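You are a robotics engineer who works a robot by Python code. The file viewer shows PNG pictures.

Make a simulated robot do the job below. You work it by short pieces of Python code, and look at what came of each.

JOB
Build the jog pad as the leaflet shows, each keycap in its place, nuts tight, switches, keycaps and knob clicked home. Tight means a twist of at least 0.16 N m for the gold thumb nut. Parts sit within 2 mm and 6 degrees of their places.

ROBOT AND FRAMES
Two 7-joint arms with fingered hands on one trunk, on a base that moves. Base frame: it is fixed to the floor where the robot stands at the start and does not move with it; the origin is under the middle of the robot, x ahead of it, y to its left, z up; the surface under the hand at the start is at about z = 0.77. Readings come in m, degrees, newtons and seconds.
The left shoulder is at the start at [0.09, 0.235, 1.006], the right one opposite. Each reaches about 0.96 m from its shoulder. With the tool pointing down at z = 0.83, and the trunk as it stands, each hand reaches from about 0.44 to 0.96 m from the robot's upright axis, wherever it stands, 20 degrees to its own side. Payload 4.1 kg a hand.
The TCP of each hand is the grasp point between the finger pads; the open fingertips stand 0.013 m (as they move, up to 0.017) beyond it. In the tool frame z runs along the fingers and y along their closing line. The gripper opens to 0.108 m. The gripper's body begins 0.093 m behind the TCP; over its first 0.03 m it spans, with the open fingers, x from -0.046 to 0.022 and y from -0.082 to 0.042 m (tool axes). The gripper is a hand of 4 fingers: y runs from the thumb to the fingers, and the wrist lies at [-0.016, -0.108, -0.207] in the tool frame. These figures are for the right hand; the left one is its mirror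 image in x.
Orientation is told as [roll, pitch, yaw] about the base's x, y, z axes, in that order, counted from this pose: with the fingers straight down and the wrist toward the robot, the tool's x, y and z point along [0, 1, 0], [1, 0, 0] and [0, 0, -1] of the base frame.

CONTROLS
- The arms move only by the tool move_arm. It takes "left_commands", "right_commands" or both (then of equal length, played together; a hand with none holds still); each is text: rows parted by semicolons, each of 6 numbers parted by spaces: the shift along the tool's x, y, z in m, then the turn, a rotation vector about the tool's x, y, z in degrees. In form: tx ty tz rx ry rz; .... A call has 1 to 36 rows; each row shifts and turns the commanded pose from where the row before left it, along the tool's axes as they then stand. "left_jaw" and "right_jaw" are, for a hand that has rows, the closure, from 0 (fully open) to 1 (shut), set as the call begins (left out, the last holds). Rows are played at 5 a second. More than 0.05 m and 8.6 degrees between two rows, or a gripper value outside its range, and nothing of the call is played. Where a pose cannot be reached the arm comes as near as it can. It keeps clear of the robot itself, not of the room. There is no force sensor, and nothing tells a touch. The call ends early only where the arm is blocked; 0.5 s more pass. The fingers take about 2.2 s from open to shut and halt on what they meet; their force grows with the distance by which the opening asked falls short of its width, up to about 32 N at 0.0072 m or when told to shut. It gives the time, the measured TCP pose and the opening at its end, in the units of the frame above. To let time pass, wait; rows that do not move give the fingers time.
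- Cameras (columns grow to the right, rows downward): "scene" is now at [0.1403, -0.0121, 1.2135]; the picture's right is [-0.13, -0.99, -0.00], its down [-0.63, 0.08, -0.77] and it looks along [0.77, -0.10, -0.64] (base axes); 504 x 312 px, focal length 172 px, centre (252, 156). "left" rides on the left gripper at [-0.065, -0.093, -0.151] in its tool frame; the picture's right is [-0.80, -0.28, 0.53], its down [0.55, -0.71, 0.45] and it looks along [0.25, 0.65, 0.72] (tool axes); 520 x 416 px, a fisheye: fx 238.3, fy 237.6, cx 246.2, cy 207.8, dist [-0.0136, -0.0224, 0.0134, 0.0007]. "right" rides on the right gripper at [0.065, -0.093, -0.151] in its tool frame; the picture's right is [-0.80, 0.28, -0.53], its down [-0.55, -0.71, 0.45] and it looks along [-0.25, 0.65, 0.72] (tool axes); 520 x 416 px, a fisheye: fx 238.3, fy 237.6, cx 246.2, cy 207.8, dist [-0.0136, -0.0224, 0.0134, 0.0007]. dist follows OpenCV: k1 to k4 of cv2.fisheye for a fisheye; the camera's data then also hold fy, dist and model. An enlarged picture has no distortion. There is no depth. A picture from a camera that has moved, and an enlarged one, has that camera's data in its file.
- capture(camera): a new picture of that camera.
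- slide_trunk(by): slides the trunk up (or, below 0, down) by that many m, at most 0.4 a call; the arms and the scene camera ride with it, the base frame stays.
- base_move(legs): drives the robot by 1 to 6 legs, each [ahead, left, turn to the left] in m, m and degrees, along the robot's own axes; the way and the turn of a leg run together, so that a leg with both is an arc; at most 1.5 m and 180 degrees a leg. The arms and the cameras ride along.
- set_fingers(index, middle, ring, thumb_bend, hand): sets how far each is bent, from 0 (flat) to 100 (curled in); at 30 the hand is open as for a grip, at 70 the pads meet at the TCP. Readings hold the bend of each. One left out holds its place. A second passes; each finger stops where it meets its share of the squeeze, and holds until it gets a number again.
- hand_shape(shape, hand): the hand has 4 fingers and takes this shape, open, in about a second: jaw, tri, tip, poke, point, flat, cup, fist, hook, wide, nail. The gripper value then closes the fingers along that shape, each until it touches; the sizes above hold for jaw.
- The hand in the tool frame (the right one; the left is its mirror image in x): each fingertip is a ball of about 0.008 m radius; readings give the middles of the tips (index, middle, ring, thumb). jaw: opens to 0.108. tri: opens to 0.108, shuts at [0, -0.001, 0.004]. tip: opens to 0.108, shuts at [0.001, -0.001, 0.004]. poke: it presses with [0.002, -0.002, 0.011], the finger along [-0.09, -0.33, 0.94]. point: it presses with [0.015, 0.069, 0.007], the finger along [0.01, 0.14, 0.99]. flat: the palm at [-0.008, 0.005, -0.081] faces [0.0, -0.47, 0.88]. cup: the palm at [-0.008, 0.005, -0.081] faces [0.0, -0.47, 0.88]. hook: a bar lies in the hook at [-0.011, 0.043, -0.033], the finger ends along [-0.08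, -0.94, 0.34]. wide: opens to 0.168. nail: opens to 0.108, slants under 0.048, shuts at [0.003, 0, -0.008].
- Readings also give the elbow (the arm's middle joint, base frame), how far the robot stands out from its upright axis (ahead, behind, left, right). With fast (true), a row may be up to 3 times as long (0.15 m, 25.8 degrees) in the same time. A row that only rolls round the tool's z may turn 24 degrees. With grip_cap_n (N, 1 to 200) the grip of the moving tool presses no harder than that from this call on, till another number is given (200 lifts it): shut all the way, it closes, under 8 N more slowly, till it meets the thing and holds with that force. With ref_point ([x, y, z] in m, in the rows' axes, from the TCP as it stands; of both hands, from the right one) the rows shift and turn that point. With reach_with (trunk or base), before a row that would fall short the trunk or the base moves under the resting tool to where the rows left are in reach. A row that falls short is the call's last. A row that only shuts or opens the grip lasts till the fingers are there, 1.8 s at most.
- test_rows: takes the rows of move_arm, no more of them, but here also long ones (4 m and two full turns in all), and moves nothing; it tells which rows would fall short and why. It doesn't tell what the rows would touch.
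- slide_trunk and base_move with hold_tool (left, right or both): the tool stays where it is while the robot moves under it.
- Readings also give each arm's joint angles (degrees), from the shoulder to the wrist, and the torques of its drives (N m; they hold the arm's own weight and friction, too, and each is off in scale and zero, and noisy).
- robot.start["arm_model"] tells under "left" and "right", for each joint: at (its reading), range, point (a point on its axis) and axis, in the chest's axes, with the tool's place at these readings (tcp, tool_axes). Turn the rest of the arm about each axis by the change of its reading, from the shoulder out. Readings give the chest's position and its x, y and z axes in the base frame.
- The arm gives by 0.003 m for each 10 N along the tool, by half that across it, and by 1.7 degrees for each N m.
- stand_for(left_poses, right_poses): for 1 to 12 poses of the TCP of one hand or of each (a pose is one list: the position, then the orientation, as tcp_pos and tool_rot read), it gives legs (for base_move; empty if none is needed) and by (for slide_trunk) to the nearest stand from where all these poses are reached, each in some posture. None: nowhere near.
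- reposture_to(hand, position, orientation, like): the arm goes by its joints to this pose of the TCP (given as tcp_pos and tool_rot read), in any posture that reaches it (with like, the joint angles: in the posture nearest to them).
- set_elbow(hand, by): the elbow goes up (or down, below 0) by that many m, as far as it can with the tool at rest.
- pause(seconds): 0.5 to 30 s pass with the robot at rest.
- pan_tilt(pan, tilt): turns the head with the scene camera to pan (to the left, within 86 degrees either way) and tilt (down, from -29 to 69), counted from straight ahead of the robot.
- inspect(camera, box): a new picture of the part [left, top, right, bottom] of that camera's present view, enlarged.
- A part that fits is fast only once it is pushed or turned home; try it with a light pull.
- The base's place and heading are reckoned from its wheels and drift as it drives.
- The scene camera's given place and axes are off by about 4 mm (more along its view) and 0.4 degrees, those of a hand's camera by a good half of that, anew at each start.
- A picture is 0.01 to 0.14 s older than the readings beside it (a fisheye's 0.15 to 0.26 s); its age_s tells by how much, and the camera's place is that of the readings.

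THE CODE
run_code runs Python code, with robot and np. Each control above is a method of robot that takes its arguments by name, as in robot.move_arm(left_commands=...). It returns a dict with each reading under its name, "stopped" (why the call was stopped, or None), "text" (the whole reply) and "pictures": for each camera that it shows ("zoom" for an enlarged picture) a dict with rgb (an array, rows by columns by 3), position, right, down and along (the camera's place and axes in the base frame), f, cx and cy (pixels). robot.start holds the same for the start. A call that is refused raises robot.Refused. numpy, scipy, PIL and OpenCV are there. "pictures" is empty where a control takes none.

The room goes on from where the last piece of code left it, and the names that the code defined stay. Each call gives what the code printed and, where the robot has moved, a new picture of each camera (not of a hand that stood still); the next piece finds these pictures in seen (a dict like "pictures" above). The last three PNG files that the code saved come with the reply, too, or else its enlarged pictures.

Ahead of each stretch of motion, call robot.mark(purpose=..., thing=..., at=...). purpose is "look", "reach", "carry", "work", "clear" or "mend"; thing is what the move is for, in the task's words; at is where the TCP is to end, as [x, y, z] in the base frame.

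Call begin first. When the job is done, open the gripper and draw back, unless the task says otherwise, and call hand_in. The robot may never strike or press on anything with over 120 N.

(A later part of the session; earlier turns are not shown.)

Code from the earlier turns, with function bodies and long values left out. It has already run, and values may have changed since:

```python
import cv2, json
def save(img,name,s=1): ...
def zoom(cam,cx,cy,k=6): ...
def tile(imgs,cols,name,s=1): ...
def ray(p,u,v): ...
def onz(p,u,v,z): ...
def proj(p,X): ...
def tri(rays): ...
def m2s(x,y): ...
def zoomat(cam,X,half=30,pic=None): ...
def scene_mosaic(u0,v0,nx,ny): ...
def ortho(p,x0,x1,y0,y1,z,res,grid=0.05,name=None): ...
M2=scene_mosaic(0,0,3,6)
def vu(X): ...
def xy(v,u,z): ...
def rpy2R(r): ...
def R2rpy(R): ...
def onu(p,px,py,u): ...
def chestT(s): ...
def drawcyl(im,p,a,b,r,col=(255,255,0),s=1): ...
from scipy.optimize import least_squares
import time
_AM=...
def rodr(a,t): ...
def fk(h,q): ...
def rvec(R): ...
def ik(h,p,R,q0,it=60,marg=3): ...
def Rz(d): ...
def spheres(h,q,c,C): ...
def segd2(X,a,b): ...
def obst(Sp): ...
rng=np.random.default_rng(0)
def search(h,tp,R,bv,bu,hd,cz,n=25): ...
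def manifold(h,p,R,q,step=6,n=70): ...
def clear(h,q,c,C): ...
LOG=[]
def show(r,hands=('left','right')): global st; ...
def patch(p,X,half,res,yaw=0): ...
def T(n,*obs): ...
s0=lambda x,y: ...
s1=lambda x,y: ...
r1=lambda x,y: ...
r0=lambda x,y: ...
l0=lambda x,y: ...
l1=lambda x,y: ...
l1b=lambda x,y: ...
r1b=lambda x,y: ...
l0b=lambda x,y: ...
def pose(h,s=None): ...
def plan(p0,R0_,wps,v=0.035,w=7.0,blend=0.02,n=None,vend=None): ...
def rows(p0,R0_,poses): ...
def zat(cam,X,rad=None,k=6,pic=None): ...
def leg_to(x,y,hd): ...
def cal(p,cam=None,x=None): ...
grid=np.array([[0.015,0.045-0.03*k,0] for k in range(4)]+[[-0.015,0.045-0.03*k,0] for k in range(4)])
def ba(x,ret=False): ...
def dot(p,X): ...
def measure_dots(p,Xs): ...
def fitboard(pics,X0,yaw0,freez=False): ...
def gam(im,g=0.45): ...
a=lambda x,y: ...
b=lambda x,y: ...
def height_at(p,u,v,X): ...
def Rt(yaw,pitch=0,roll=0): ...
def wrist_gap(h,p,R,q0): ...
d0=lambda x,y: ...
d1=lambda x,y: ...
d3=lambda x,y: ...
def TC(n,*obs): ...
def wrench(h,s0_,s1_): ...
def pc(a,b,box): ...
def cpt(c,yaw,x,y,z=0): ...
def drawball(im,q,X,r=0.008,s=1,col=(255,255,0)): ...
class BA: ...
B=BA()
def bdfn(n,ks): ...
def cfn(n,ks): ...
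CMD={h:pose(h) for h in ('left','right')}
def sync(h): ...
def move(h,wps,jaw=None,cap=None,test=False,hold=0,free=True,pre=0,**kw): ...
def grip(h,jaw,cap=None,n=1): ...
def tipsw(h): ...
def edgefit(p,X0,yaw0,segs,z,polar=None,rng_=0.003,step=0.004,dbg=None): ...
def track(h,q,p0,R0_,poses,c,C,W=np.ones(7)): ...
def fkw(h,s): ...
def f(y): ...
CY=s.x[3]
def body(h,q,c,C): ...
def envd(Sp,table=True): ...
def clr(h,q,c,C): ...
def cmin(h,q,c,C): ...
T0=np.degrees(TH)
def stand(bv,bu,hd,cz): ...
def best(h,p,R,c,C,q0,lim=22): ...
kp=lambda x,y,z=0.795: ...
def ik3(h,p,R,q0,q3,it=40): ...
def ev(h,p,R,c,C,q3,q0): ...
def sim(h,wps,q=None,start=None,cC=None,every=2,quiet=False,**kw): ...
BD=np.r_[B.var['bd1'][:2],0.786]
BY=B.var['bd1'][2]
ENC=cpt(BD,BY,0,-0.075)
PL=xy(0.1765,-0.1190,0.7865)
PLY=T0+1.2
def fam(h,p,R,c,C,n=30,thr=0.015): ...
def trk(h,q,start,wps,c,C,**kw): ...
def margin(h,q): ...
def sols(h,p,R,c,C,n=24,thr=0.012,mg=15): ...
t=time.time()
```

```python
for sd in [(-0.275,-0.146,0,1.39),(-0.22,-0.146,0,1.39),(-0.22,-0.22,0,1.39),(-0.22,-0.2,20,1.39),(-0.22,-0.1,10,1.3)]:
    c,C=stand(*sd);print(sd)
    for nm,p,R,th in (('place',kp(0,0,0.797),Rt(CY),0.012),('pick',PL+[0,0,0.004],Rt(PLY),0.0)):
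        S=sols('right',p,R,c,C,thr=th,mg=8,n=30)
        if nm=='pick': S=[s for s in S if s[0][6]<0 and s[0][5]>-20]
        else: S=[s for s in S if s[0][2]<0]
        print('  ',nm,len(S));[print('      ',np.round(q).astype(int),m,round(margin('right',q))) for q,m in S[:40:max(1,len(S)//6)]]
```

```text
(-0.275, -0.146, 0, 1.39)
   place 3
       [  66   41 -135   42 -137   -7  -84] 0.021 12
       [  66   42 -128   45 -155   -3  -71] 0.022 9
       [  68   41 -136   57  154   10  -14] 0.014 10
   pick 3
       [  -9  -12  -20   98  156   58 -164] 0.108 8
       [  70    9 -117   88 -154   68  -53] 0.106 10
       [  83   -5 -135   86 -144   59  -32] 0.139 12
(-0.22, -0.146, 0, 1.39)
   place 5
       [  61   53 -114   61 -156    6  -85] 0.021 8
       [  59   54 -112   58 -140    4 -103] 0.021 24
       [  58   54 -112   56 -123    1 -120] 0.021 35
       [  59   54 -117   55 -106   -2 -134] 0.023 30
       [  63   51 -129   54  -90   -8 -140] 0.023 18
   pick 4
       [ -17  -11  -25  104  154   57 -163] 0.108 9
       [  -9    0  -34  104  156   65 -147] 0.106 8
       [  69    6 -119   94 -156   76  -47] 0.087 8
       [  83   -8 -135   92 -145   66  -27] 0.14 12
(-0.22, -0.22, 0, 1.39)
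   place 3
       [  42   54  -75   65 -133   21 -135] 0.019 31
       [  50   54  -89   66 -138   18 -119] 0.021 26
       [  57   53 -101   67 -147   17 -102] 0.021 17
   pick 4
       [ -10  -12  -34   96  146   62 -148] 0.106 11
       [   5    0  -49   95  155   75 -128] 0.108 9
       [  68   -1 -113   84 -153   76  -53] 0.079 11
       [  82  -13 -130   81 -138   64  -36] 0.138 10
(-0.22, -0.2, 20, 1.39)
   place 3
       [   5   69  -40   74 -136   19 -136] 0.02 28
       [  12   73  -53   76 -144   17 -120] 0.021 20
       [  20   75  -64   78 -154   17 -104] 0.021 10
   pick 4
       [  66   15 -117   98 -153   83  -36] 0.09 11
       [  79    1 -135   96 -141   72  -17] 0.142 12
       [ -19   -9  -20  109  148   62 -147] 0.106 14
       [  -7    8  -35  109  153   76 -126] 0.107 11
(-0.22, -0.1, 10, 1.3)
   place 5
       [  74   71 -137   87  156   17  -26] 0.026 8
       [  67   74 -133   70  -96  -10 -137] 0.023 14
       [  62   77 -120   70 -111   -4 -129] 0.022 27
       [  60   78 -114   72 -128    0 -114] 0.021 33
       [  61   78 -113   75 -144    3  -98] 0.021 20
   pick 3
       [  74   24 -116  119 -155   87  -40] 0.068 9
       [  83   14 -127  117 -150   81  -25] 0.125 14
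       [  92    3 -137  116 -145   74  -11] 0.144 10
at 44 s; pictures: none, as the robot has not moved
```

```python
up=xy(0.31,-0.59,1.095)
wp=[(xy(0.405,-0.59,0.98),None),(up,Rt(T0))]
q,e=sim('right',wp,blend=0.08,every=3)
robot.mark(purpose='reach',thing='circuit board on the rack',at=list(ENC+[0,0,0.012]))
r=move('right',wp,blend=0.08)
r=show(robot.hand_shape(shape='tip',hand='right'),('right',));print(r['right_fingertips'],r['right_bend'])
if r['right_tcp_pos'][2]>1.085:
    g=xy(-0.43,0.25,0);r=show(robot.base_move(legs=[leg_to(g[0],g[1],T0)]));sync('left');sync('right');print(r['stands out'],r['right_fingertips'])
```

```text
0 [ 0.407 -0.589  0.86 ] [ 70   7 120  53 -45 -56 -72] ((0.093, 'back'), (0.045, 'leaf'), (0.024, 'back')) 
3 [ 0.401 -0.59   0.955] [ 80   4 120  71 -46 -64 -77] ((0.105, 'back'), (0.1, 'leaf'), (0.03, 'back')) 
6 [ 0.353 -0.59   1.043] [ 89   0 118  91 -47 -74 -86] ((0.161, 'back'), (0.164, 'leaf'), (0.077, 'leaf')) 
9 [ 0.31  -0.59   1.095] [ 94  -1 117 103 -48 -80 -92] ((0.21, 'back'), (0.216, 'leaf'), (0.081, 'leaf')) 
rows 10 worst (0.024, 'back', 2, 0) end [ 94  -1 117 103 -48 -80 -92] 
t 47.1 stopped None base [0.2288, -0.1753, 5.5] chest [0.2366, -0.1697, 1.3929]
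right [0.8547, -0.5555, 1.0941] vu [ 0.3087 -0.59    1.0941] [0.4, -0.1, 6.1] w 0.0541 q [94.0, -0.5, 117.8, 102.9, -48.2, -80.0, -92.4]
  rows 10 err mm [-1.3 -0.2 -0.9] deg [ 0.41 -0.06  0.25] [50.0, 50.0, 50.0, 50.0]
t 48.0 stopped None base [0.2288, -0.1753, 5.5] chest [0.2366, -0.1697, 1.3929]
right [0.8546, -0.5555, 1.0941] vu [ 0.3086 -0.59    1.0941] [0.3, -0.1, 6.1] w 0.1038 q [94.0, -0.5, 117.8, 102.9, -48.2, -80.0, -92.4]
[[0.0012, 0.0573, 0.0043], [-0.0104, -0.0045, -0.0476], [-0.0275, -0.0085, -0.0548], [-0.0073, -0.0615, 0.0014]] [32.0, 91.0, 93.0, 30.0]
t 50.7 stopped None base [0.0341, 0.2105, 6.0] chest [0.043, 0.2113, 1.3927]
left [0.5927, 0.3518, 1.1914] vu [0.1405 0.3392 1.1914] [0.1, 0.1, -74.4] w 0.1074 q [52.7, 45.6, -36.9, 119.8, 83.0, -78.7, -7.2]
right [0.663, -0.1707, 1.0927] vu [ 0.1572 -0.1877  1.0927] [0.1, 0.3, 6.4] w 0.1036 q [93.9, -0.7, 117.7, 102.8, -48.4, -79.8, -92.3]
[0.653, 0.289, 0.53, 0.504] [[-0.0003, 0.0568, 0.0049], [-0.0093, -0.0039, -0.0514], [-0.0266, -0.0068, -0.0602], [-0.0073, -0.0615, 0.0014]]
at 51 s; pictures: scene, right, left
```

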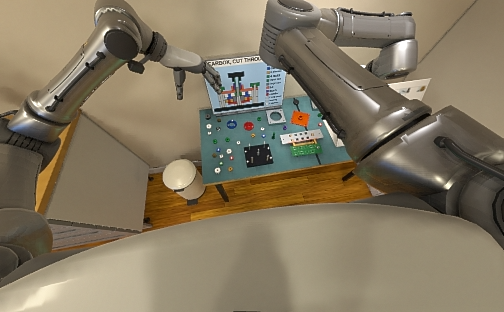

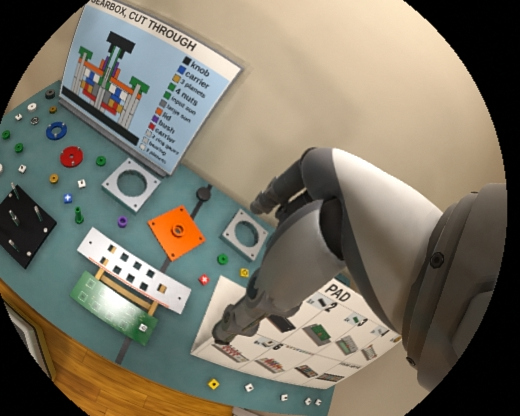

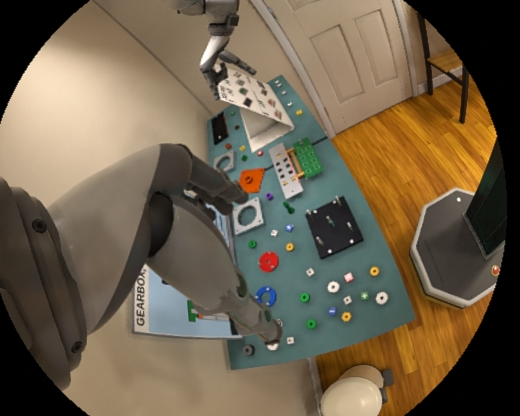

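```python
zs=[zat('right',BD,0.09),zat('left',BD,0.09),zat('scene',BD)]
G=BD+grid@Rz(BY).T
ims=[]
for z in zs:
    im,_=patch(cal(z),BD,0.1,0.0003,BY);
    for g in grid: cv2.circle(im,(int(333-g[1]/0.0003),int(333-g[0]/0.0003)),3,(255,0,0),1)
    ims.append(im[170:500])
tile(ims,1,'a.png',1.3);ZB2=zs
```

```text
at 51 s; pictures: a.png
```

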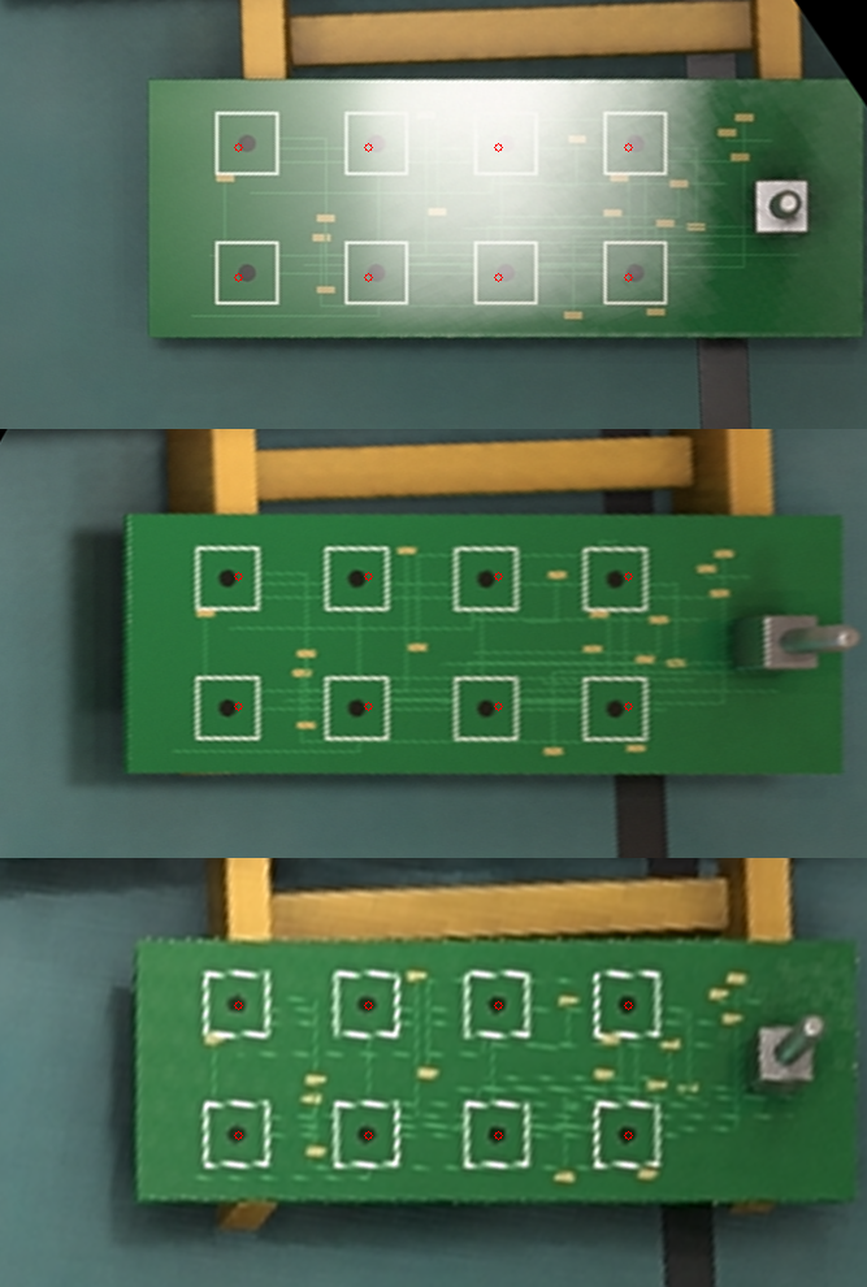

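```python
def dot(p,X):
    im,G=patch(p,X,0.0048,0.0001);f=im.astype(float)
    if (f.sum(2)==0).mean()>0.01: return np.array([np.nan,np.nan])
    ch=f[...,1]-0.5*f[...,0]
    g=cv2.GaussianBlur(ch,(0,0),1.5);yy,xx=np.mgrid[:g.shape[0],:g.shape[1]]
    A_=np.stack([np.ones(g.size),xx.ravel(),yy.ravel()],1);d0_=np.hypot(yy-48,xx-48).ravel();m=(d0_>36)&(d0_<48)
    g=g-(A_@np.linalg.lstsq(A_[m],g.ravel()[m],rcond=None)[0]).reshape(g.shape)
    lum=cv2.GaussianBlur(g,(0,0),9);i,j=np.unravel_index(np.argmin(lum),lum.shape);d=np.hypot(yy-i,xx-j)
    if lum[i,j]>-8: return np.array([np.nan,np.nan])
    w=np.clip(g/lum[i,j]-0.35,0,0.4)*(d<30)
    return proj(p,(G*w[...,None]).sum((0,1))/w.sum())[0]
B.v('bd2',np.r_[BD[:2],BY])
for n,z,du in zip(('R5','L5','S5'),ZB2,(-0.002,0.0025,0)):
    ob=measure_dots(cal(z),G+np.array([0,du,0]));print(n,list(ob));B.add(n,z,list(ob.values()),bdfn('bd2',list(ob)))
B.solve();B.res(B.var,True)
for n in ('bd0','bd1','bd2','bdz','case1','casez'): print(n,B.var[n],B.sd[n])
```

```text
R5 [0, 1, 3, 4, 5, 6, 7]
L5 [0, 1, 2, 3, 4, 5, 6, 7]
S5 [0, 1, 2, 3, 4, 5, 6, 7]
scene [ 1.1  1.7 -6.5] [-0.21 -0.19 -0.46] sd [1.5 1.7 1.3] [0.11 0.1  0.08]
left [-0.7  2.1  2.2] [ 0.09 -0.1   0.07] sd [1.  1.  1.1] [0.08 0.09 0.1 ]
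right [-0.8 -0.4 -1.5] [-0.05  0.12 -0.08] sd [0.6 0.7 1.4] [0.09 0.09 0.07]
S0 scene [-0.07 -0.01 -0.03  0.03  0.01 -0.    0.04 -0.02] [ 0.   0.1 -0.1] [-0.01  0.01 -0.  ]
S1 scene [-0.04 -0.01 -0.05 -0.01 -0.02  0.01  0.03 -0.05] [-0.   0.  -0.1] [-0.   -0.01 -0.  ]
L0 left [-0.03  0.02  0.03 -0.01] [ 0.   0.1 -0.1] [-0.01  0.01  0.01]
R0 right [ 0.04 -0.02 -0.01 -0.01 -0.01  0.03 -0.03  0.04] [ 0.1 -0.5  0. ] [0.03 0.01 0.06]
R1 right [-0.01  0.04 -0.03  0.02 -0.04  0.   -0.04  0.  ] [-0.2  0.4 -0.2] [-0.06 -0.06 -0.06]
L2 left [-0.08 -0.08 -0.03 -0.06  0.03 -0.02  0.11  0.02] [0.  0.2 0.2] [-0.02  0.01  0.03]
R2 right [-0.03  0.06 -0.05  0.03 -0.01  0.02  0.01  0.  ] [0.2 0.1 0.4] [ 0.01  0.07 -0.03]
S2 scene [ 0.    0.02 -0.05 -0.05  0.    0.   -0.01  0.03] [-0.   0.1 -0. ] [-0.01 -0.01 -0.01]
L3 left [-0.05 -0.06 -0.01 -0.02  0.01  0.01  0.05  0.05] [0.3 0.1 0.5] [0.   0.04 0.03]
S3 scene [ 0.   -0.02  0.01  0.   -0.09  0.01 -0.09 -0.  ] [-0.  -0.   0.1] [ 0.01 -0.    0.  ]
L4 left [ 0.02 -0.    0.03  0.01 -0.01  0.01 -0.03  0.02] [-0.1  0.1 -0.5] [-0.02 -0.01 -0.03]
S4 scene [-0.03  0.02 -0.05  0.   -0.01 -0.01 -0.03  0.03] [-0.  0. -0.] [-0.   -0.01  0.  ]
R3 right [ 0.05 -0.33 -0.01  0.06  0.14 -0.02  0.16  0.07] [ 0.6 -0.3  0.1] [ 0.04  0.08 -0.01]
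L3 left [ 0.26  0.98  0.12 -0.4   0.07 -0.05  0.14 -0.13] [0.3 0.1 0.5] [0.   0.04 0.03]
R4 right [0.01 0.04] [-0.2  0.5 -0.1] [-0.02 -0.02 -0.01]
R4 right [-0.04  0.04] [-0.2  0.5 -0.1] [-0.02 -0.02 -0.01]
R4 right [-0.01 -0.02] [-0.2  0.5 -0.1] [-0.02 -0.02 -0.01]
L4 left [-0.12  0.57 -0.26 -0.05] [-0.1  0.1 -0.5] [-0.02 -0.01 -0.03]
L4 left [-0.12 -0.26 -0.   -0.13] [-0.1  0.1 -0.5] [-0.02 -0.01 -0.03]
None right [-0.95  0.81  0.31 -0.52]  
R5 right [-0.03 -0.09  0.08 -0.03  0.02 -0.03 -0.1  -0.05] [-0.3 -0.2 -0.4] [-0.   -0.05  0.04]
L5 left [ 0.02 -0.02 -0.   -0.02 -0.02 -0.01 -0.02 -0.01] [-0.3 -0.3  0. ] [ 0.06 -0.07 -0.03]
S5 scene [ 0.09  0.01  0.05  0.02 -0.06 -0.01 -0.06  0.02] [ 0.2 -0.1  0.1] [ 0.01  0.03 -0.  ]
bd0 [ 0.5873 -0.0926  4.0578] [0.0007 0.0006 0.0919]
bd1 [ 0.5896 -0.0952  4.0104] [0.0007 0.0007 0.0945]
bd2 [ 0.5898 -0.0954  3.9452] [0.0009 0.0008 0.1031]
bdz [0.786] [0.0012]
case1 [ 0.9512 -0.5504  8.0392] [0.001  0.0007 0.1051]
casez [0.7841] [0.0014]
at 51 s; pictures: none, as the robot has not moved
```

```python
BD=np.r_[B.var['bd2'][:2],0.786];BY=B.var['bd2'][2];ENC=cpt(BD,BY,0,-0.078)
RB=Rt(BY);tip_off=np.array([0.001,-0.001,0.004])
gp=ENC+[0,0,0.0135]-RB@tip_off
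wp=[(gp+[0,0,0.10],RB),(gp+[0,0,0.025],RB)]
q,e=sim('right',wp,v=0.025,every=4,blend=0.06)
t=move('right',wp,v=0.025,blend=0.06,test=True)
if 'every row' in t['text']:
    robot.mark(purpose='reach',thing='circuit board, by its encoder shaft',at=list(gp))
    r=move('right',wp,v=0.025,blend=0.06,jaw=0.8);print(r['right_fingertips'])
    zs=[zat('right',pose('right')[0]+[0,0,-0.01],k=7),zat('right',BD,0.07),zat('scene',ENC)]
    im=zs[0]['rgb'].copy()
    for t_ in tipsw('right')[[0,3]]: drawball(im,cal(zs[0]),t_)
    tile([im,zs[1]['rgb'],zs[2]['rgb']],3,'a.png',1.2)
```

```text
0 [ 0.154 -0.188  1.083] [ 93  -1 118 103 -48 -80 -93] ((0.292, 'leaf'), (0.286, 'leaf'), (0.085, 'leaf')) 
4 [ 0.123 -0.186  0.996] [ 86  -2 123 104 -38 -78 -99] ((0.235, 'leaf'), (0.241, 'leaf'), (0.062, 'leaf')) 
8 [ 0.094 -0.185  0.902] [  77   -2  128  100  -28  -75 -103] ((0.199, 'leaf'), (0.219, 'leaf'), (0.055, 'leaf')) 
12 [ 0.09  -0.184  0.828] [  69   -2  130   91  -22  -69 -105] ((0.169, 'leaf'), (0.176, 'table'), (0.052, 'leaf')) 
rows 13 worst (0.052, 'leaf', 2, 10) end [  69   -2  130   91  -22  -69 -105] 
13 every row is in reach
t 53.9 stopped None base [0.0342, 0.2104, 6.0] chest [0.04, 0.2146, 1.3933]
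right [0.5957, -0.1734, 0.829] vu [ 0.09   -0.1835  0.829 ] [0.0, -0.4, 4.1] w 0.0205 q [69.7, -1.2, 130.9, 90.7, -21.6, -68.7, -106.4]
  rows 13 err mm [-0.5  0.8  0.5] deg [ 0.03 -0.4   0.15] [62.0, 93.0, 95.0, 62.0]
[[0.0007, 0.0182, 0.0055], [-0.0093, -0.0039, -0.0514], [-0.027, -0.0077, -0.0598], [-0.0012, -0.0186, 0.0026]]
at 54 s; pictures: scene, right, a.png
```

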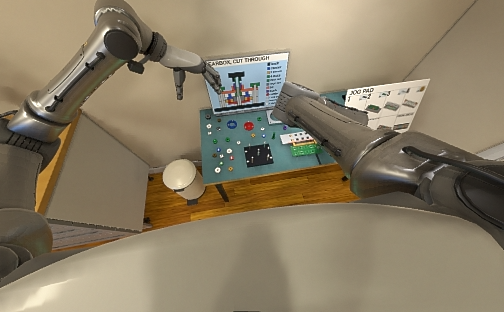

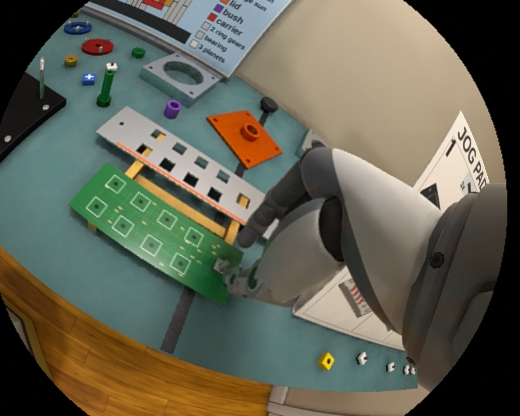

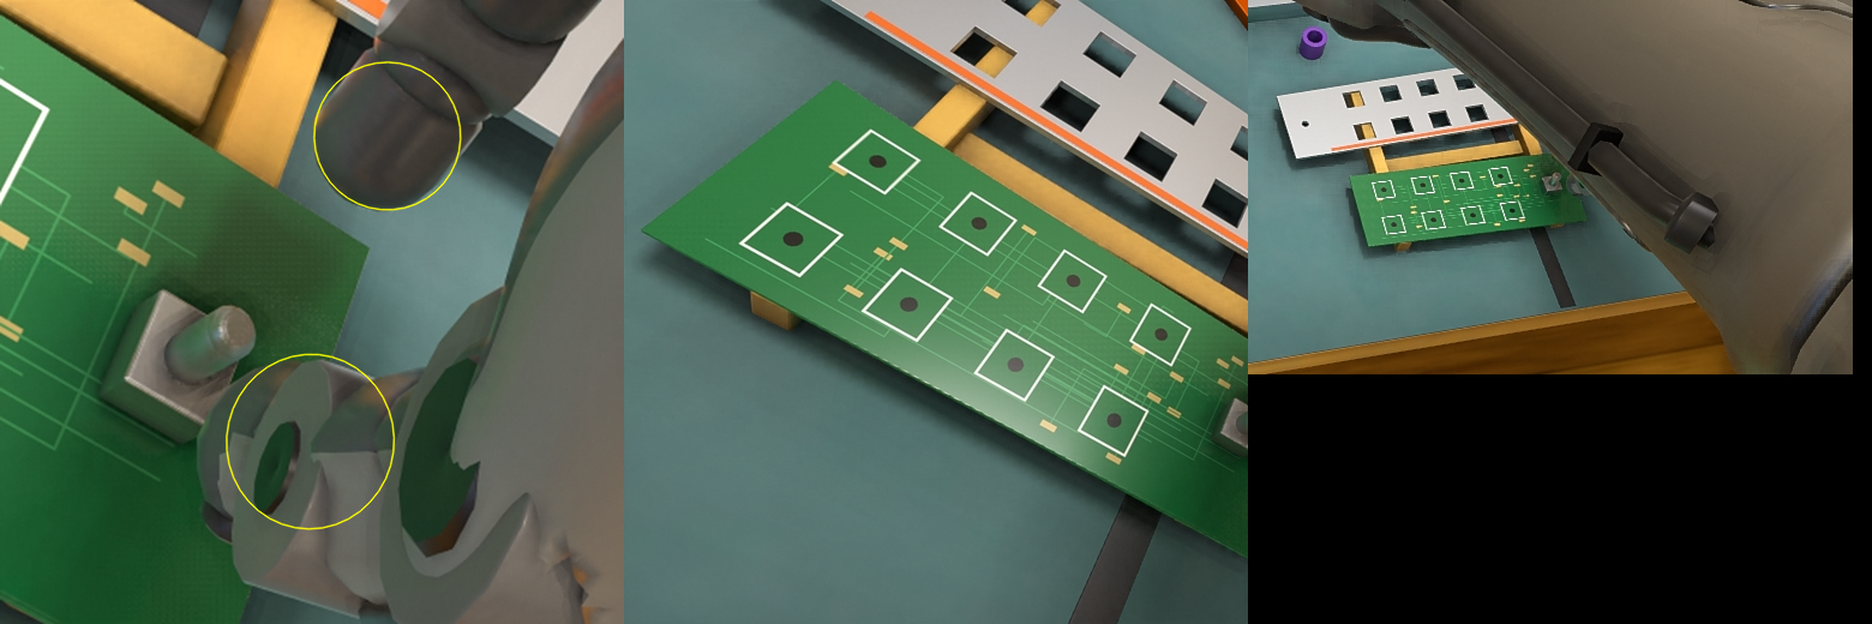

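```python
G=BD+grid@Rz(BY).T
for n,z in (('R6',zs[1]),('S6',zs[2])):
    ob=measure_dots(cal(z),G);print(n,list(ob));B.add(n,z,list(ob.values()),bdfn('bd2',list(ob)))
B.solve()
for n in ('bd2','bdz','casez','e_R6'): print(n,B.var[n],B.sd[n])
def fitgrid(p,X0,yaw0,full=False):
    q=cal(p);G=X0+grid@Rz(yaw0).T;o=measure_dots(q,G);ks=list(o);uv=np.array(list(o.values()))
    def M(y): return Rz(y[3])@(rodr(np.array([0,1.,0]),np.radians(y[4]))@rodr(np.array([1.,0,0]),np.radians(y[5])) if full else np.eye(3))
    f=lambda y:((proj(q,y[:3]+grid[ks]@M(y).T)-uv)/q['f']*200).ravel()
    s=least_squares(f,np.r_[X0,yaw0,[0,0] if full else []],loss='soft_l1',f_scale=0.1,x_scale='jac');return s.x,len(ks),np.sqrt((s.fun**2).mean())
y,n_,e=fitgrid(zs[1],BD,BY);print(y,n_,e,fitgrid(zs[1],BD,BY,True))
q0_=cal(zs[0]);Xs=onz(q0_,232/1.2,324/1.2,y[2]+0.018);print('shaft',Xs,cpt(y[:3],y[3],0,-0.078),height_at(q0_,232/1.2,324/1.2,cpt(y[:3],y[3],0,-0.078)))
print('body',height_at(q0_,163/1.2,290/1.2,cpt(y[:3],y[3],0.006,-0.072)),onz(q0_,163/1.2,290/1.2,y[2]+0.006),onz(q0_,124/1.2,378/1.2,y[2]+0.006),onz(q0_,102/1.2,398/1.2,y[2]))
print(tipsw('right')[[0,3]])
zl=zat('left',pose('right')[0],k=12);im=cv2.resize(gam(zl['rgb'],0.7),None,fx=2,fy=2,interpolation=cv2.INTER_CUBIC)
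for t_ in tipsw('right')[[0,3]]: drawball(im,cal(zl),t_,s=2)
save(im,'a.png')
```

```text
R6 [0, 1, 2, 3, 4, 5, 6, 7]
S6 [0, 1, 2, 3, 4, 5, 6, 7]
scene [ 1.1  1.9 -6.4] [-0.21 -0.2  -0.46] sd [1.4 1.6 1.3] [0.11 0.09 0.08]
left [-0.8  2.3  2.3] [ 0.07 -0.08  0.07] sd [1.  1.  1.1] [0.08 0.08 0.1 ]
right [-0.4 -0.2 -0.5] [-0.06  0.03 -0.04] sd [0.6 0.7 1.3] [0.08 0.08 0.07]
bd2 [ 0.5893 -0.0944  3.9456] [0.0008 0.0007 0.0941]
bdz [0.786] [0.0012]
casez [0.7832] [0.0013]
e_R6 [ 0.0005  0.0002  0.0006 -0.0002  0.0006 -0.    ] [0.0004 0.0004 0.0005 0.001  0.0011 0.001 ]
[ 0.5888 -0.0937  0.7864  3.9645] 8 0.014384049596870854 (array([ 0.5888, -0.0937,  0.7864,  3.9188, -0.0558, -0.1248]), 8, np.float64(0.0026137243145793166))
shaft [ 0.595  -0.1711  0.8044] [ 0.5942 -0.1715  0.7864] 0.8050559561250751
body 0.7934142551062929 [ 0.6003 -0.1656  0.7924] [ 0.5886 -0.1663  0.7924] [ 0.5881 -0.1667  0.7864]
[[ 0.6138 -0.1714  0.8236]
 [ 0.5773 -0.1759  0.8263]]
at 54 s; pictures: a.png
```

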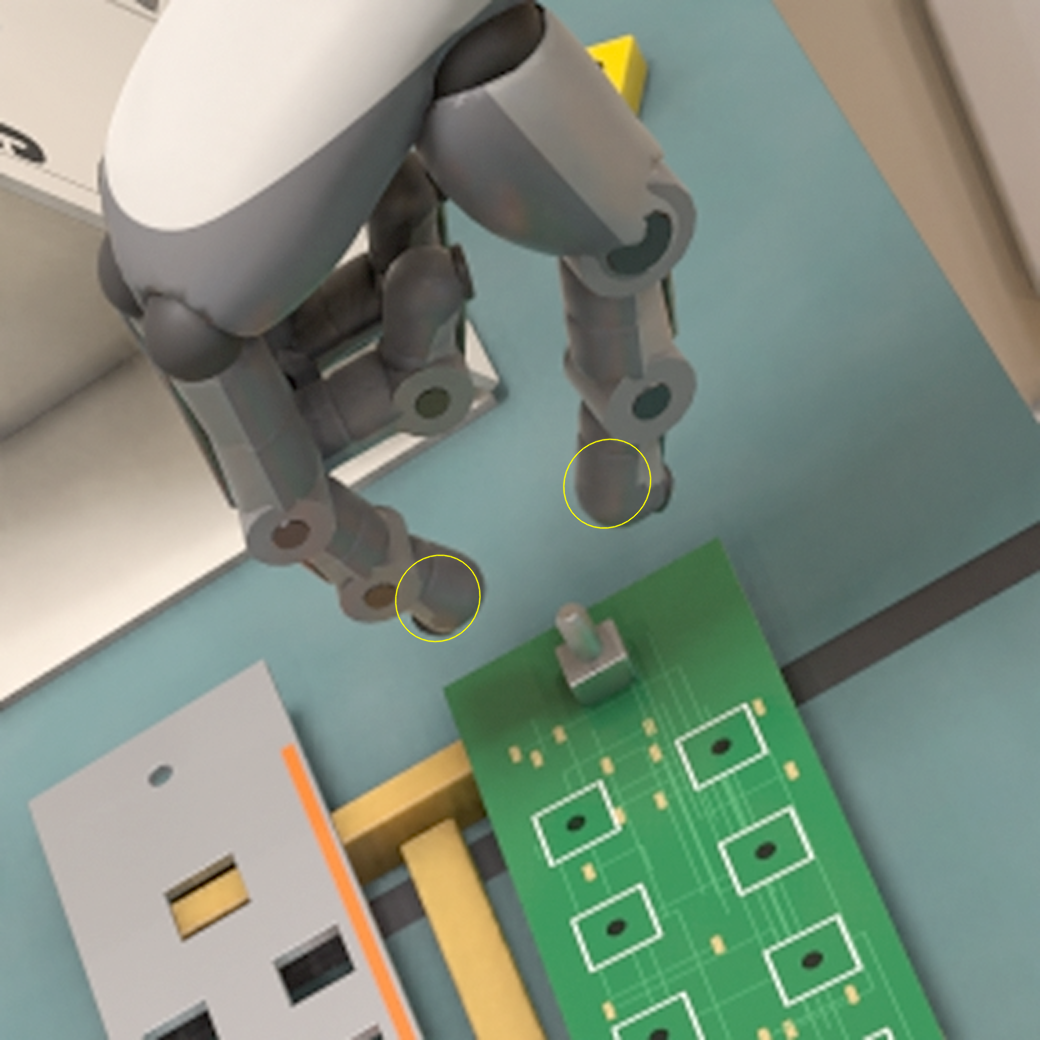

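```python
SH=np.array([0.5945,-0.1713,0.7864]);BD=y[:3].copy();BY=y[3];RB=Rt(BY,-0.5)
gp=SH+[0,0,0.0143]-RB@np.array([0.001,-0.0008,0.0036])
r=move('right',[(gp,RB)],n=4)
z0=zat('right',pose('right')[0],k=8)
r=grip('right',1.0,cap=30,n=2)
zs=[z0,zat('right',pose('right')[0],k=8),zat('left',pose('right')[0],k=12)];zb=zat('right',BD,0.07)
print(BD,BY,fitgrid(zb,BD,BY,True))
tile([gam(z['rgb'],0.7) for z in zs],3,'a.png',1.2)
```

```text
t 55.0 stopped None base [0.0342, 0.2104, 6.0] chest [0.04, 0.2144, 1.3933]
right [0.5964, -0.1713, 0.8042] vu [ 0.0909 -0.1815  0.8042] [0.0, -0.4, 4.1] w 0.0205 q [67.0, -1.3, 130.7, 87.0, -19.6, -66.5, -106.3]
  rows 4 err mm [ 1.1  0.9 -0.1] deg [-0.01  0.1   0.14] [62.0, 93.0, 95.0, 62.0]
t 56.9 stopped None base [0.0342, 0.2104, 6.0] chest [0.0401, 0.2144, 1.3933]
right [0.5962, -0.1713, 0.8042] vu [ 0.0907 -0.1815  0.8042] [0.0, -0.4, 4.1] w 0.0 q [67.0, -1.3, 130.7, 87.1, -19.6, -66.6, -106.4]
   [71.0, 99.0, 100.0, 69.0] [[0.003, 0.0008, 0.0028], [-0.0105, -0.0047, -0.0605], [-0.0273, -0.0071, -0.0678], [0.0021, -0.0056, 0.0018]]
[ 0.5888 -0.0937  0.7864] 3.964463661330253 (array([ 0.5938, -0.0984,  0.7887, -2.3642,  0.1873,  2.2125]), 4, np.float64(0.004029913855289794))
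at 58 s; pictures: scene, right, a.png
```

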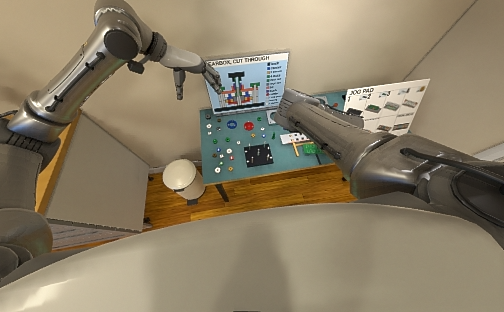

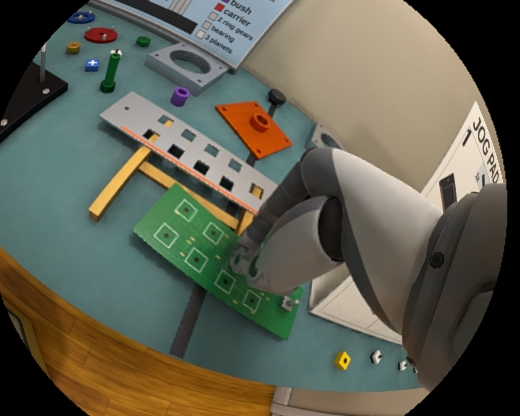

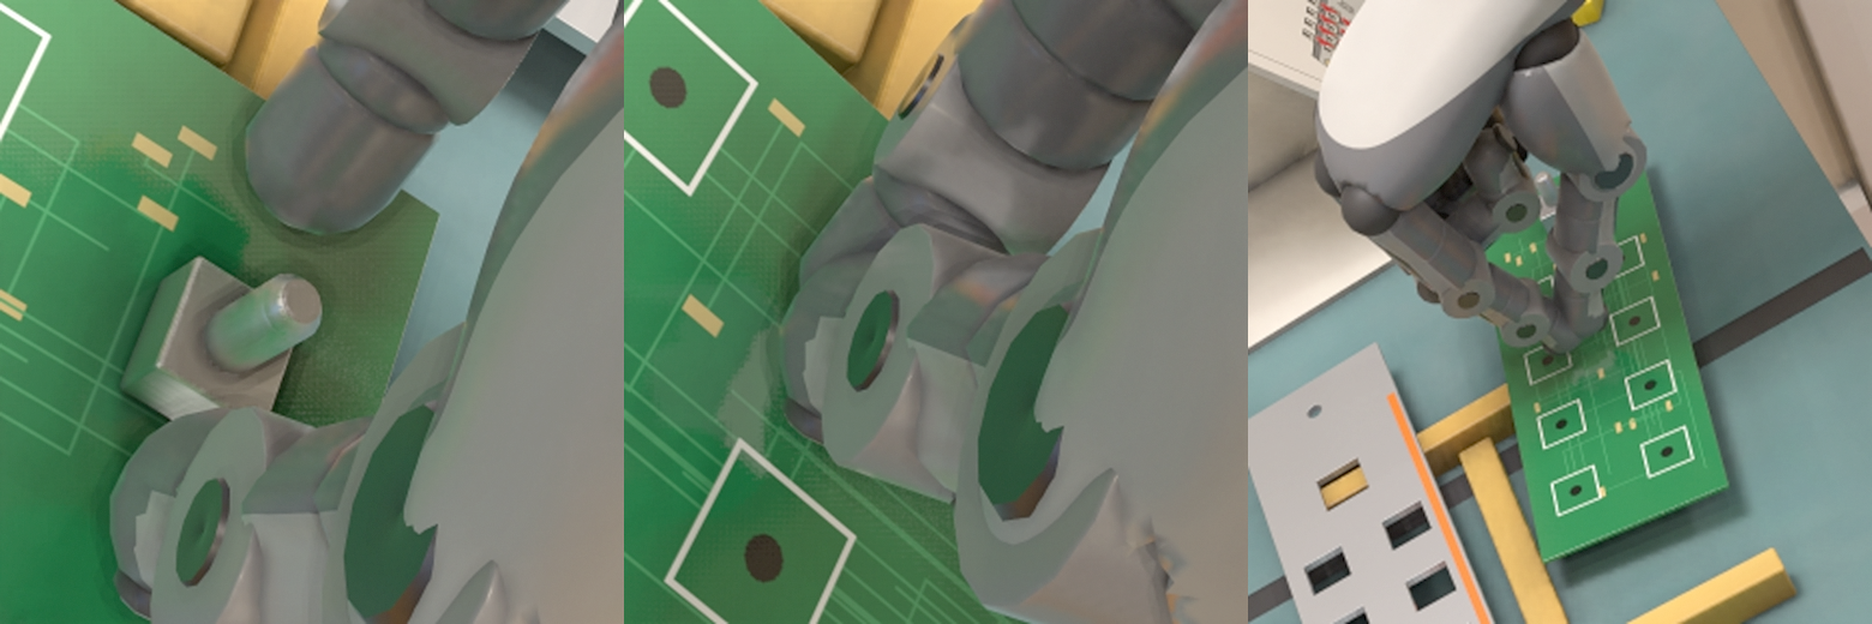

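```python
Bn=xy(0.075,-0.175,0.785)
zs=[zat('right',xy(0.08,-0.14,0.787),0.05),zat('right',xy(0.06,-0.22,0.782),0.05),zat('left',Bn,0.09),zat('scene',Bn)]
tile([gam(z['rgb'],0.8) for z in zs],2,'a.png',1.5);ZB3=zs
```

```text
at 58 s; pictures: a.png
```

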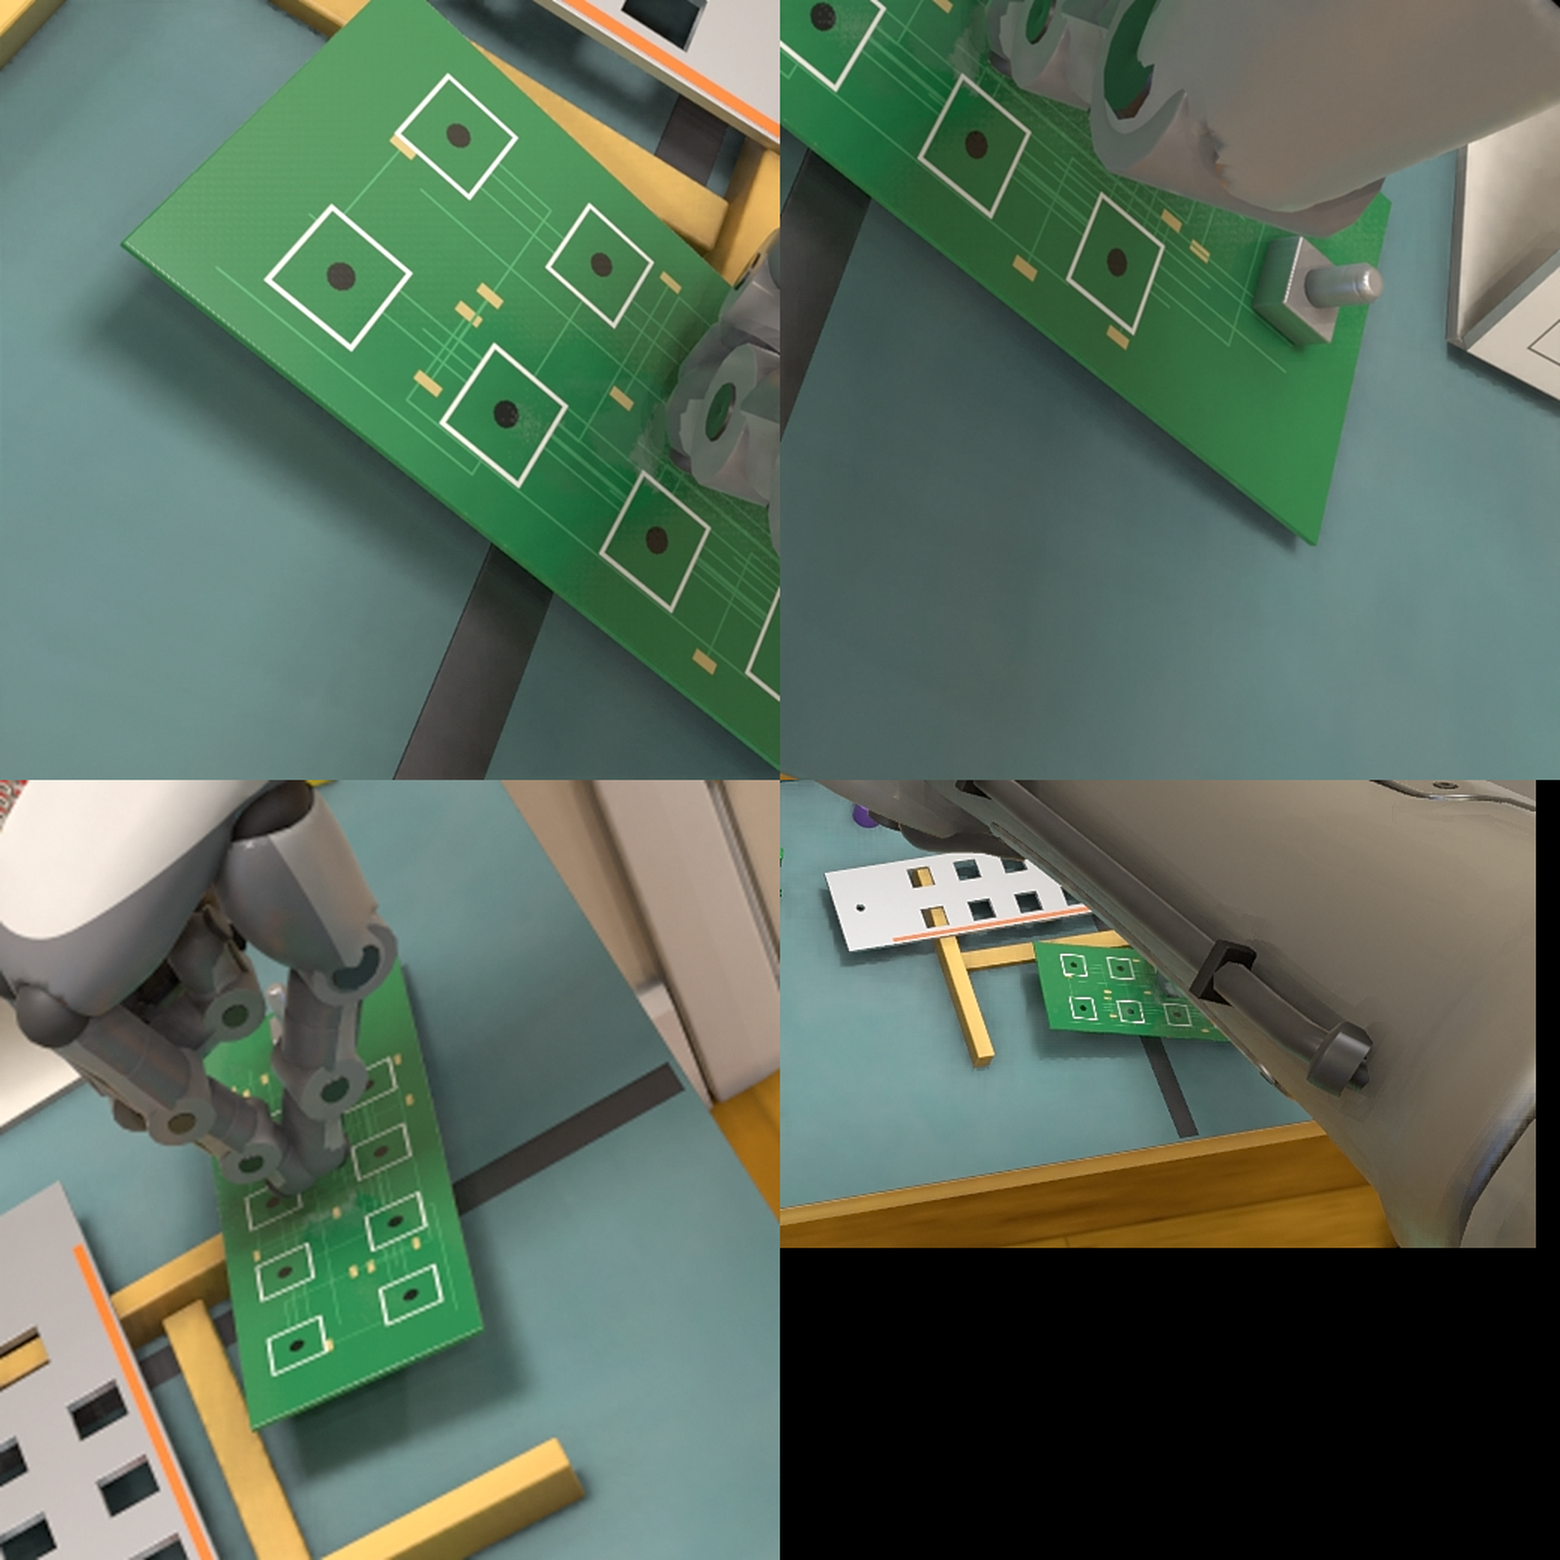

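```python
def M6(y): return Rz(y[3])@rodr(np.array([0,1.,0]),np.radians(y[4]))@rodr(np.array([1.,0,0]),np.radians(y[5]))
def fit6(obs,y0,free=range(6)):
    free=list(free);y0=np.array(y0,float)
    def full(x): y=y0.copy();y[free]=x;return y
    def f(x):
        y=full(x);out=[]
        for q,uv,P in obs:
            X=y[:3]+np.atleast_2d(P)@M6(y).T;out.append(((proj(q,X)-np.atleast_2d(uv))/q['f']*((X-q['position'])@q['along'])[:,None]).ravel()*1000)
        return np.concatenate(out)
    s=least_squares(f,y0[free],x_scale='jac',loss='soft_l1',f_scale=0.3);return full(s.x),np.round(s.fun,2)
ob=[(cal(ZB3[0]),np.array([(458,135),(601,264),(341,276),(506,414),(657,540)])/1.5,grid[[0,1,4,5,6]]),(cal(ZB3[1]),(np.array([(976,144),(1117,262)])-[780,0])/1.5,grid[[6,7]])]
y,e=fit6(ob,[*Bn,-5,0,5]);print(y,vu(y[:3]),e);YB=y
def inplane(q,u,v,y):
    o,d=ray(q,u,v);M=M6(y);n=M[:,2];X=o+d*((y[:3]-o)@n)/(d@n);return M.T@(X-y[:3])
print(inplane(cal(ZB3[0]),121/1.5,242/1.5,y),inplane(cal(ZB3[1]),(1317-780)/1.5,542/1.5,y),inplane(cal(ZB3[1]),(1391-780)/1.5,202/1.5,y))
for P in [(0.03,0.0675),(-0.03,0.0675),(0.03,-0.0975),(-0.03,-0.0975),(0.03,-0.015),(-0.03,-0.015)]: print(P,vu(y[:3]+M6(y)@np.r_[P,0]))
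q=cal(ZB3[2]);print('rail',[vu(onz(q,x/1.5,(yy-780)/1.5,0.7843)) for x,yy in [(557,1439),(568,1463),(112,1298),(125,1320)]],'bar',[vu(onz(q,x/1.5,(yy-780)/1.5,0.778)) for x,yy in [(165,1323),(200,1303),(305,1555),(250,1555)]],'plate',vu(onz(q,62/1.5,(1184-780)/1.5,0.7865)))
```

```text
[ 0.5913 -0.1584  0.7883 -2.2292  1.0836  7.4343] [ 0.0871 -0.1682  0.7883] [-0.01 -0.    0.03  0.03 -0.03 -0.01  0.01 -0.02  0.01 -0.01  0.01  0.04 -0.02 -0.03]
[-0.0301  0.0679 -0.    ] [-0.0295 -0.0977  0.    ] [ 0.0298 -0.0978  0.    ]
(0.03, 0.0675) [ 0.1264 -0.1061  0.7965]
(-0.03, 0.0675) [ 0.067  -0.0977  0.7976]
(0.03, -0.0975) [ 0.103  -0.2681  0.7751]
(-0.03, -0.0975) [ 0.0436 -0.2596  0.7762]
(0.03, -0.015) [ 0.1147 -0.1871  0.7858]
(-0.03, -0.015) [ 0.0553 -0.1787  0.7869]
rail [array([ 0.0623, -0.0674,  0.7843]), array([ 0.0625, -0.0591,  0.7843]), array([ 0.1476, -0.1873,  0.7843]), array([ 0.1464, -0.1772,  0.7843])] bar [array([ 0.1378, -0.1751,  0.778 ]), array([ 0.1273, -0.1752,  0.778 ]), array([ 0.127 , -0.0772,  0.778 ]), array([ 0.1394, -0.0858,  0.778 ])] plate [ 0.1488 -0.2364  0.7865]
at 58 s; pictures: none, as the robot has not moved
```

```python
print([s['right_fingertips'] for s in LOG if s['clock']==47.1])
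Mb=M6(YB);gc=YB[:3]+Mb@np.array([0,0.0205,-0.0008])     # middle finger's place along the board
RG=Mb@Rt(0,-1.0,7)
tcp=gc-RG@np.array([-0.009,0,0.0036]);print(vu(tcp),R2rpy(RG))
robot.mark(purpose='mend',thing='circuit board, by its edges',at=list(tcp))
mid=tcp+[0,0,0.05]
q,e=sim('right',[(CMD['right'][0]+[0,0,0.02],None),(mid,RG),(tcp,None)],every=3)
r=move('right',[(CMD['right'][0]+[0,0,0.025],None),(mid,RG)],w=5)
r=show(robot.hand_shape(shape='jaw',hand='right'),('right',))
r=move('right',[(tcp+[0,0,0.02],RG)],jaw=0.36,n=9,hold=2);print(r['right_fingertips'])
tw=tipsw('right');print((tw-YB[:3])@Mb)
zs=[zat('right',tw[0],k=8),zat('right',tw[3],k=8),zat('left',pose('right')[0],k=12)];ims=[]
for z in zs:
    im=gam(z['rgb'],0.7).copy()
    for t_ in tw: drawball(im,cal(z),t_)
    ims.append(im)
tile(ims,3,'a.png',1.2)
```

```text
[[[0.0087, 0.0342, 0.0049], [-0.0099, 0.0348, 0.0035], [-0.0271, 0.035, 0.0], [-0.0026, -0.0349, 0.0025]]]
[ 0.0911 -0.1402  0.7959] [14.433   0.092  -2.3586]
0 [ 0.091 -0.181  0.814] [  68    0  131   88  -21  -69 -105] ((0.162, 'leaf'), (0.16, 'table'), (0.056, 'leaf')) 
3 [ 0.091 -0.14   0.825] [ 71   1 136  89 -24 -74 -97] ((0.169, 'leaf'), (0.163, 'table'), (0.085, 'leaf')) 
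5 [ 0.091 -0.14   0.796] [ 67   2 136  84 -22 -72 -97] ((0.156, 'leaf'), (0.134, 'table'), (0.084, 'leaf')) 
rows 6 worst (0.056, 'leaf', 2, 0) end [ 67   2 136  84 -22 -72 -97] 
t 59.9 stopped None base [0.0342, 0.2104, 6.0] chest [0.0407, 0.2134, 1.3923]
right [0.5915, -0.1319, 0.8455] vu [ 0.09   -0.1418  0.8455] [14.4, 0.1, -2.6] w 0.0 q [73.1, 1.7, 136.7, 92.6, -25.3, -75.5, -97.5]
  rows 6 err mm [-0.9 -1.7 -0.4] deg [-0.03  0.01 -0.24] [71.0, 100.0, 100.0, 70.0]
t 60.8 stopped None base [0.0342, 0.2104, 6.0] chest [0.0408, 0.2134, 1.3923]
right [0.5915, -0.1317, 0.8456] vu [ 0.09   -0.1416  0.8456] [14.4, 0.2, -2.6] w 0.1003 q [73.1, 1.6, 136.7, 92.6, -25.4, -75.5, -97.5]
t 64.0 stopped None base [0.0342, 0.2104, 6.0] chest [0.0407, 0.2135, 1.3923]
right [0.5936, -0.1288, 0.8166] vu [ 0.0924 -0.1389  0.8166] [14.4, 0.2, -2.6] w 0.0693 q [70.0, 1.2, 136.6, 88.2, -23.1, -72.9, -97.1]
  rows 11 err mm [1.2 1.4 0.7] deg [-0.03  0.11 -0.24] [44.0, 44.0, 44.0, 44.0]
[[0.008, 0.0421, 0.0037], [-0.0104, 0.0426, 0.0039], [-0.0286, 0.0428, 0.0011], [-0.0054, -0.0436, 0.0033]]
[[ 0.0428  0.0413  0.0222]
 [ 0.0433  0.0231  0.0198]
 [ 0.0434  0.0047  0.0204]
 [-0.0429  0.0283  0.0196]]
at 64 s; pictures: scene, right, a.png
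```

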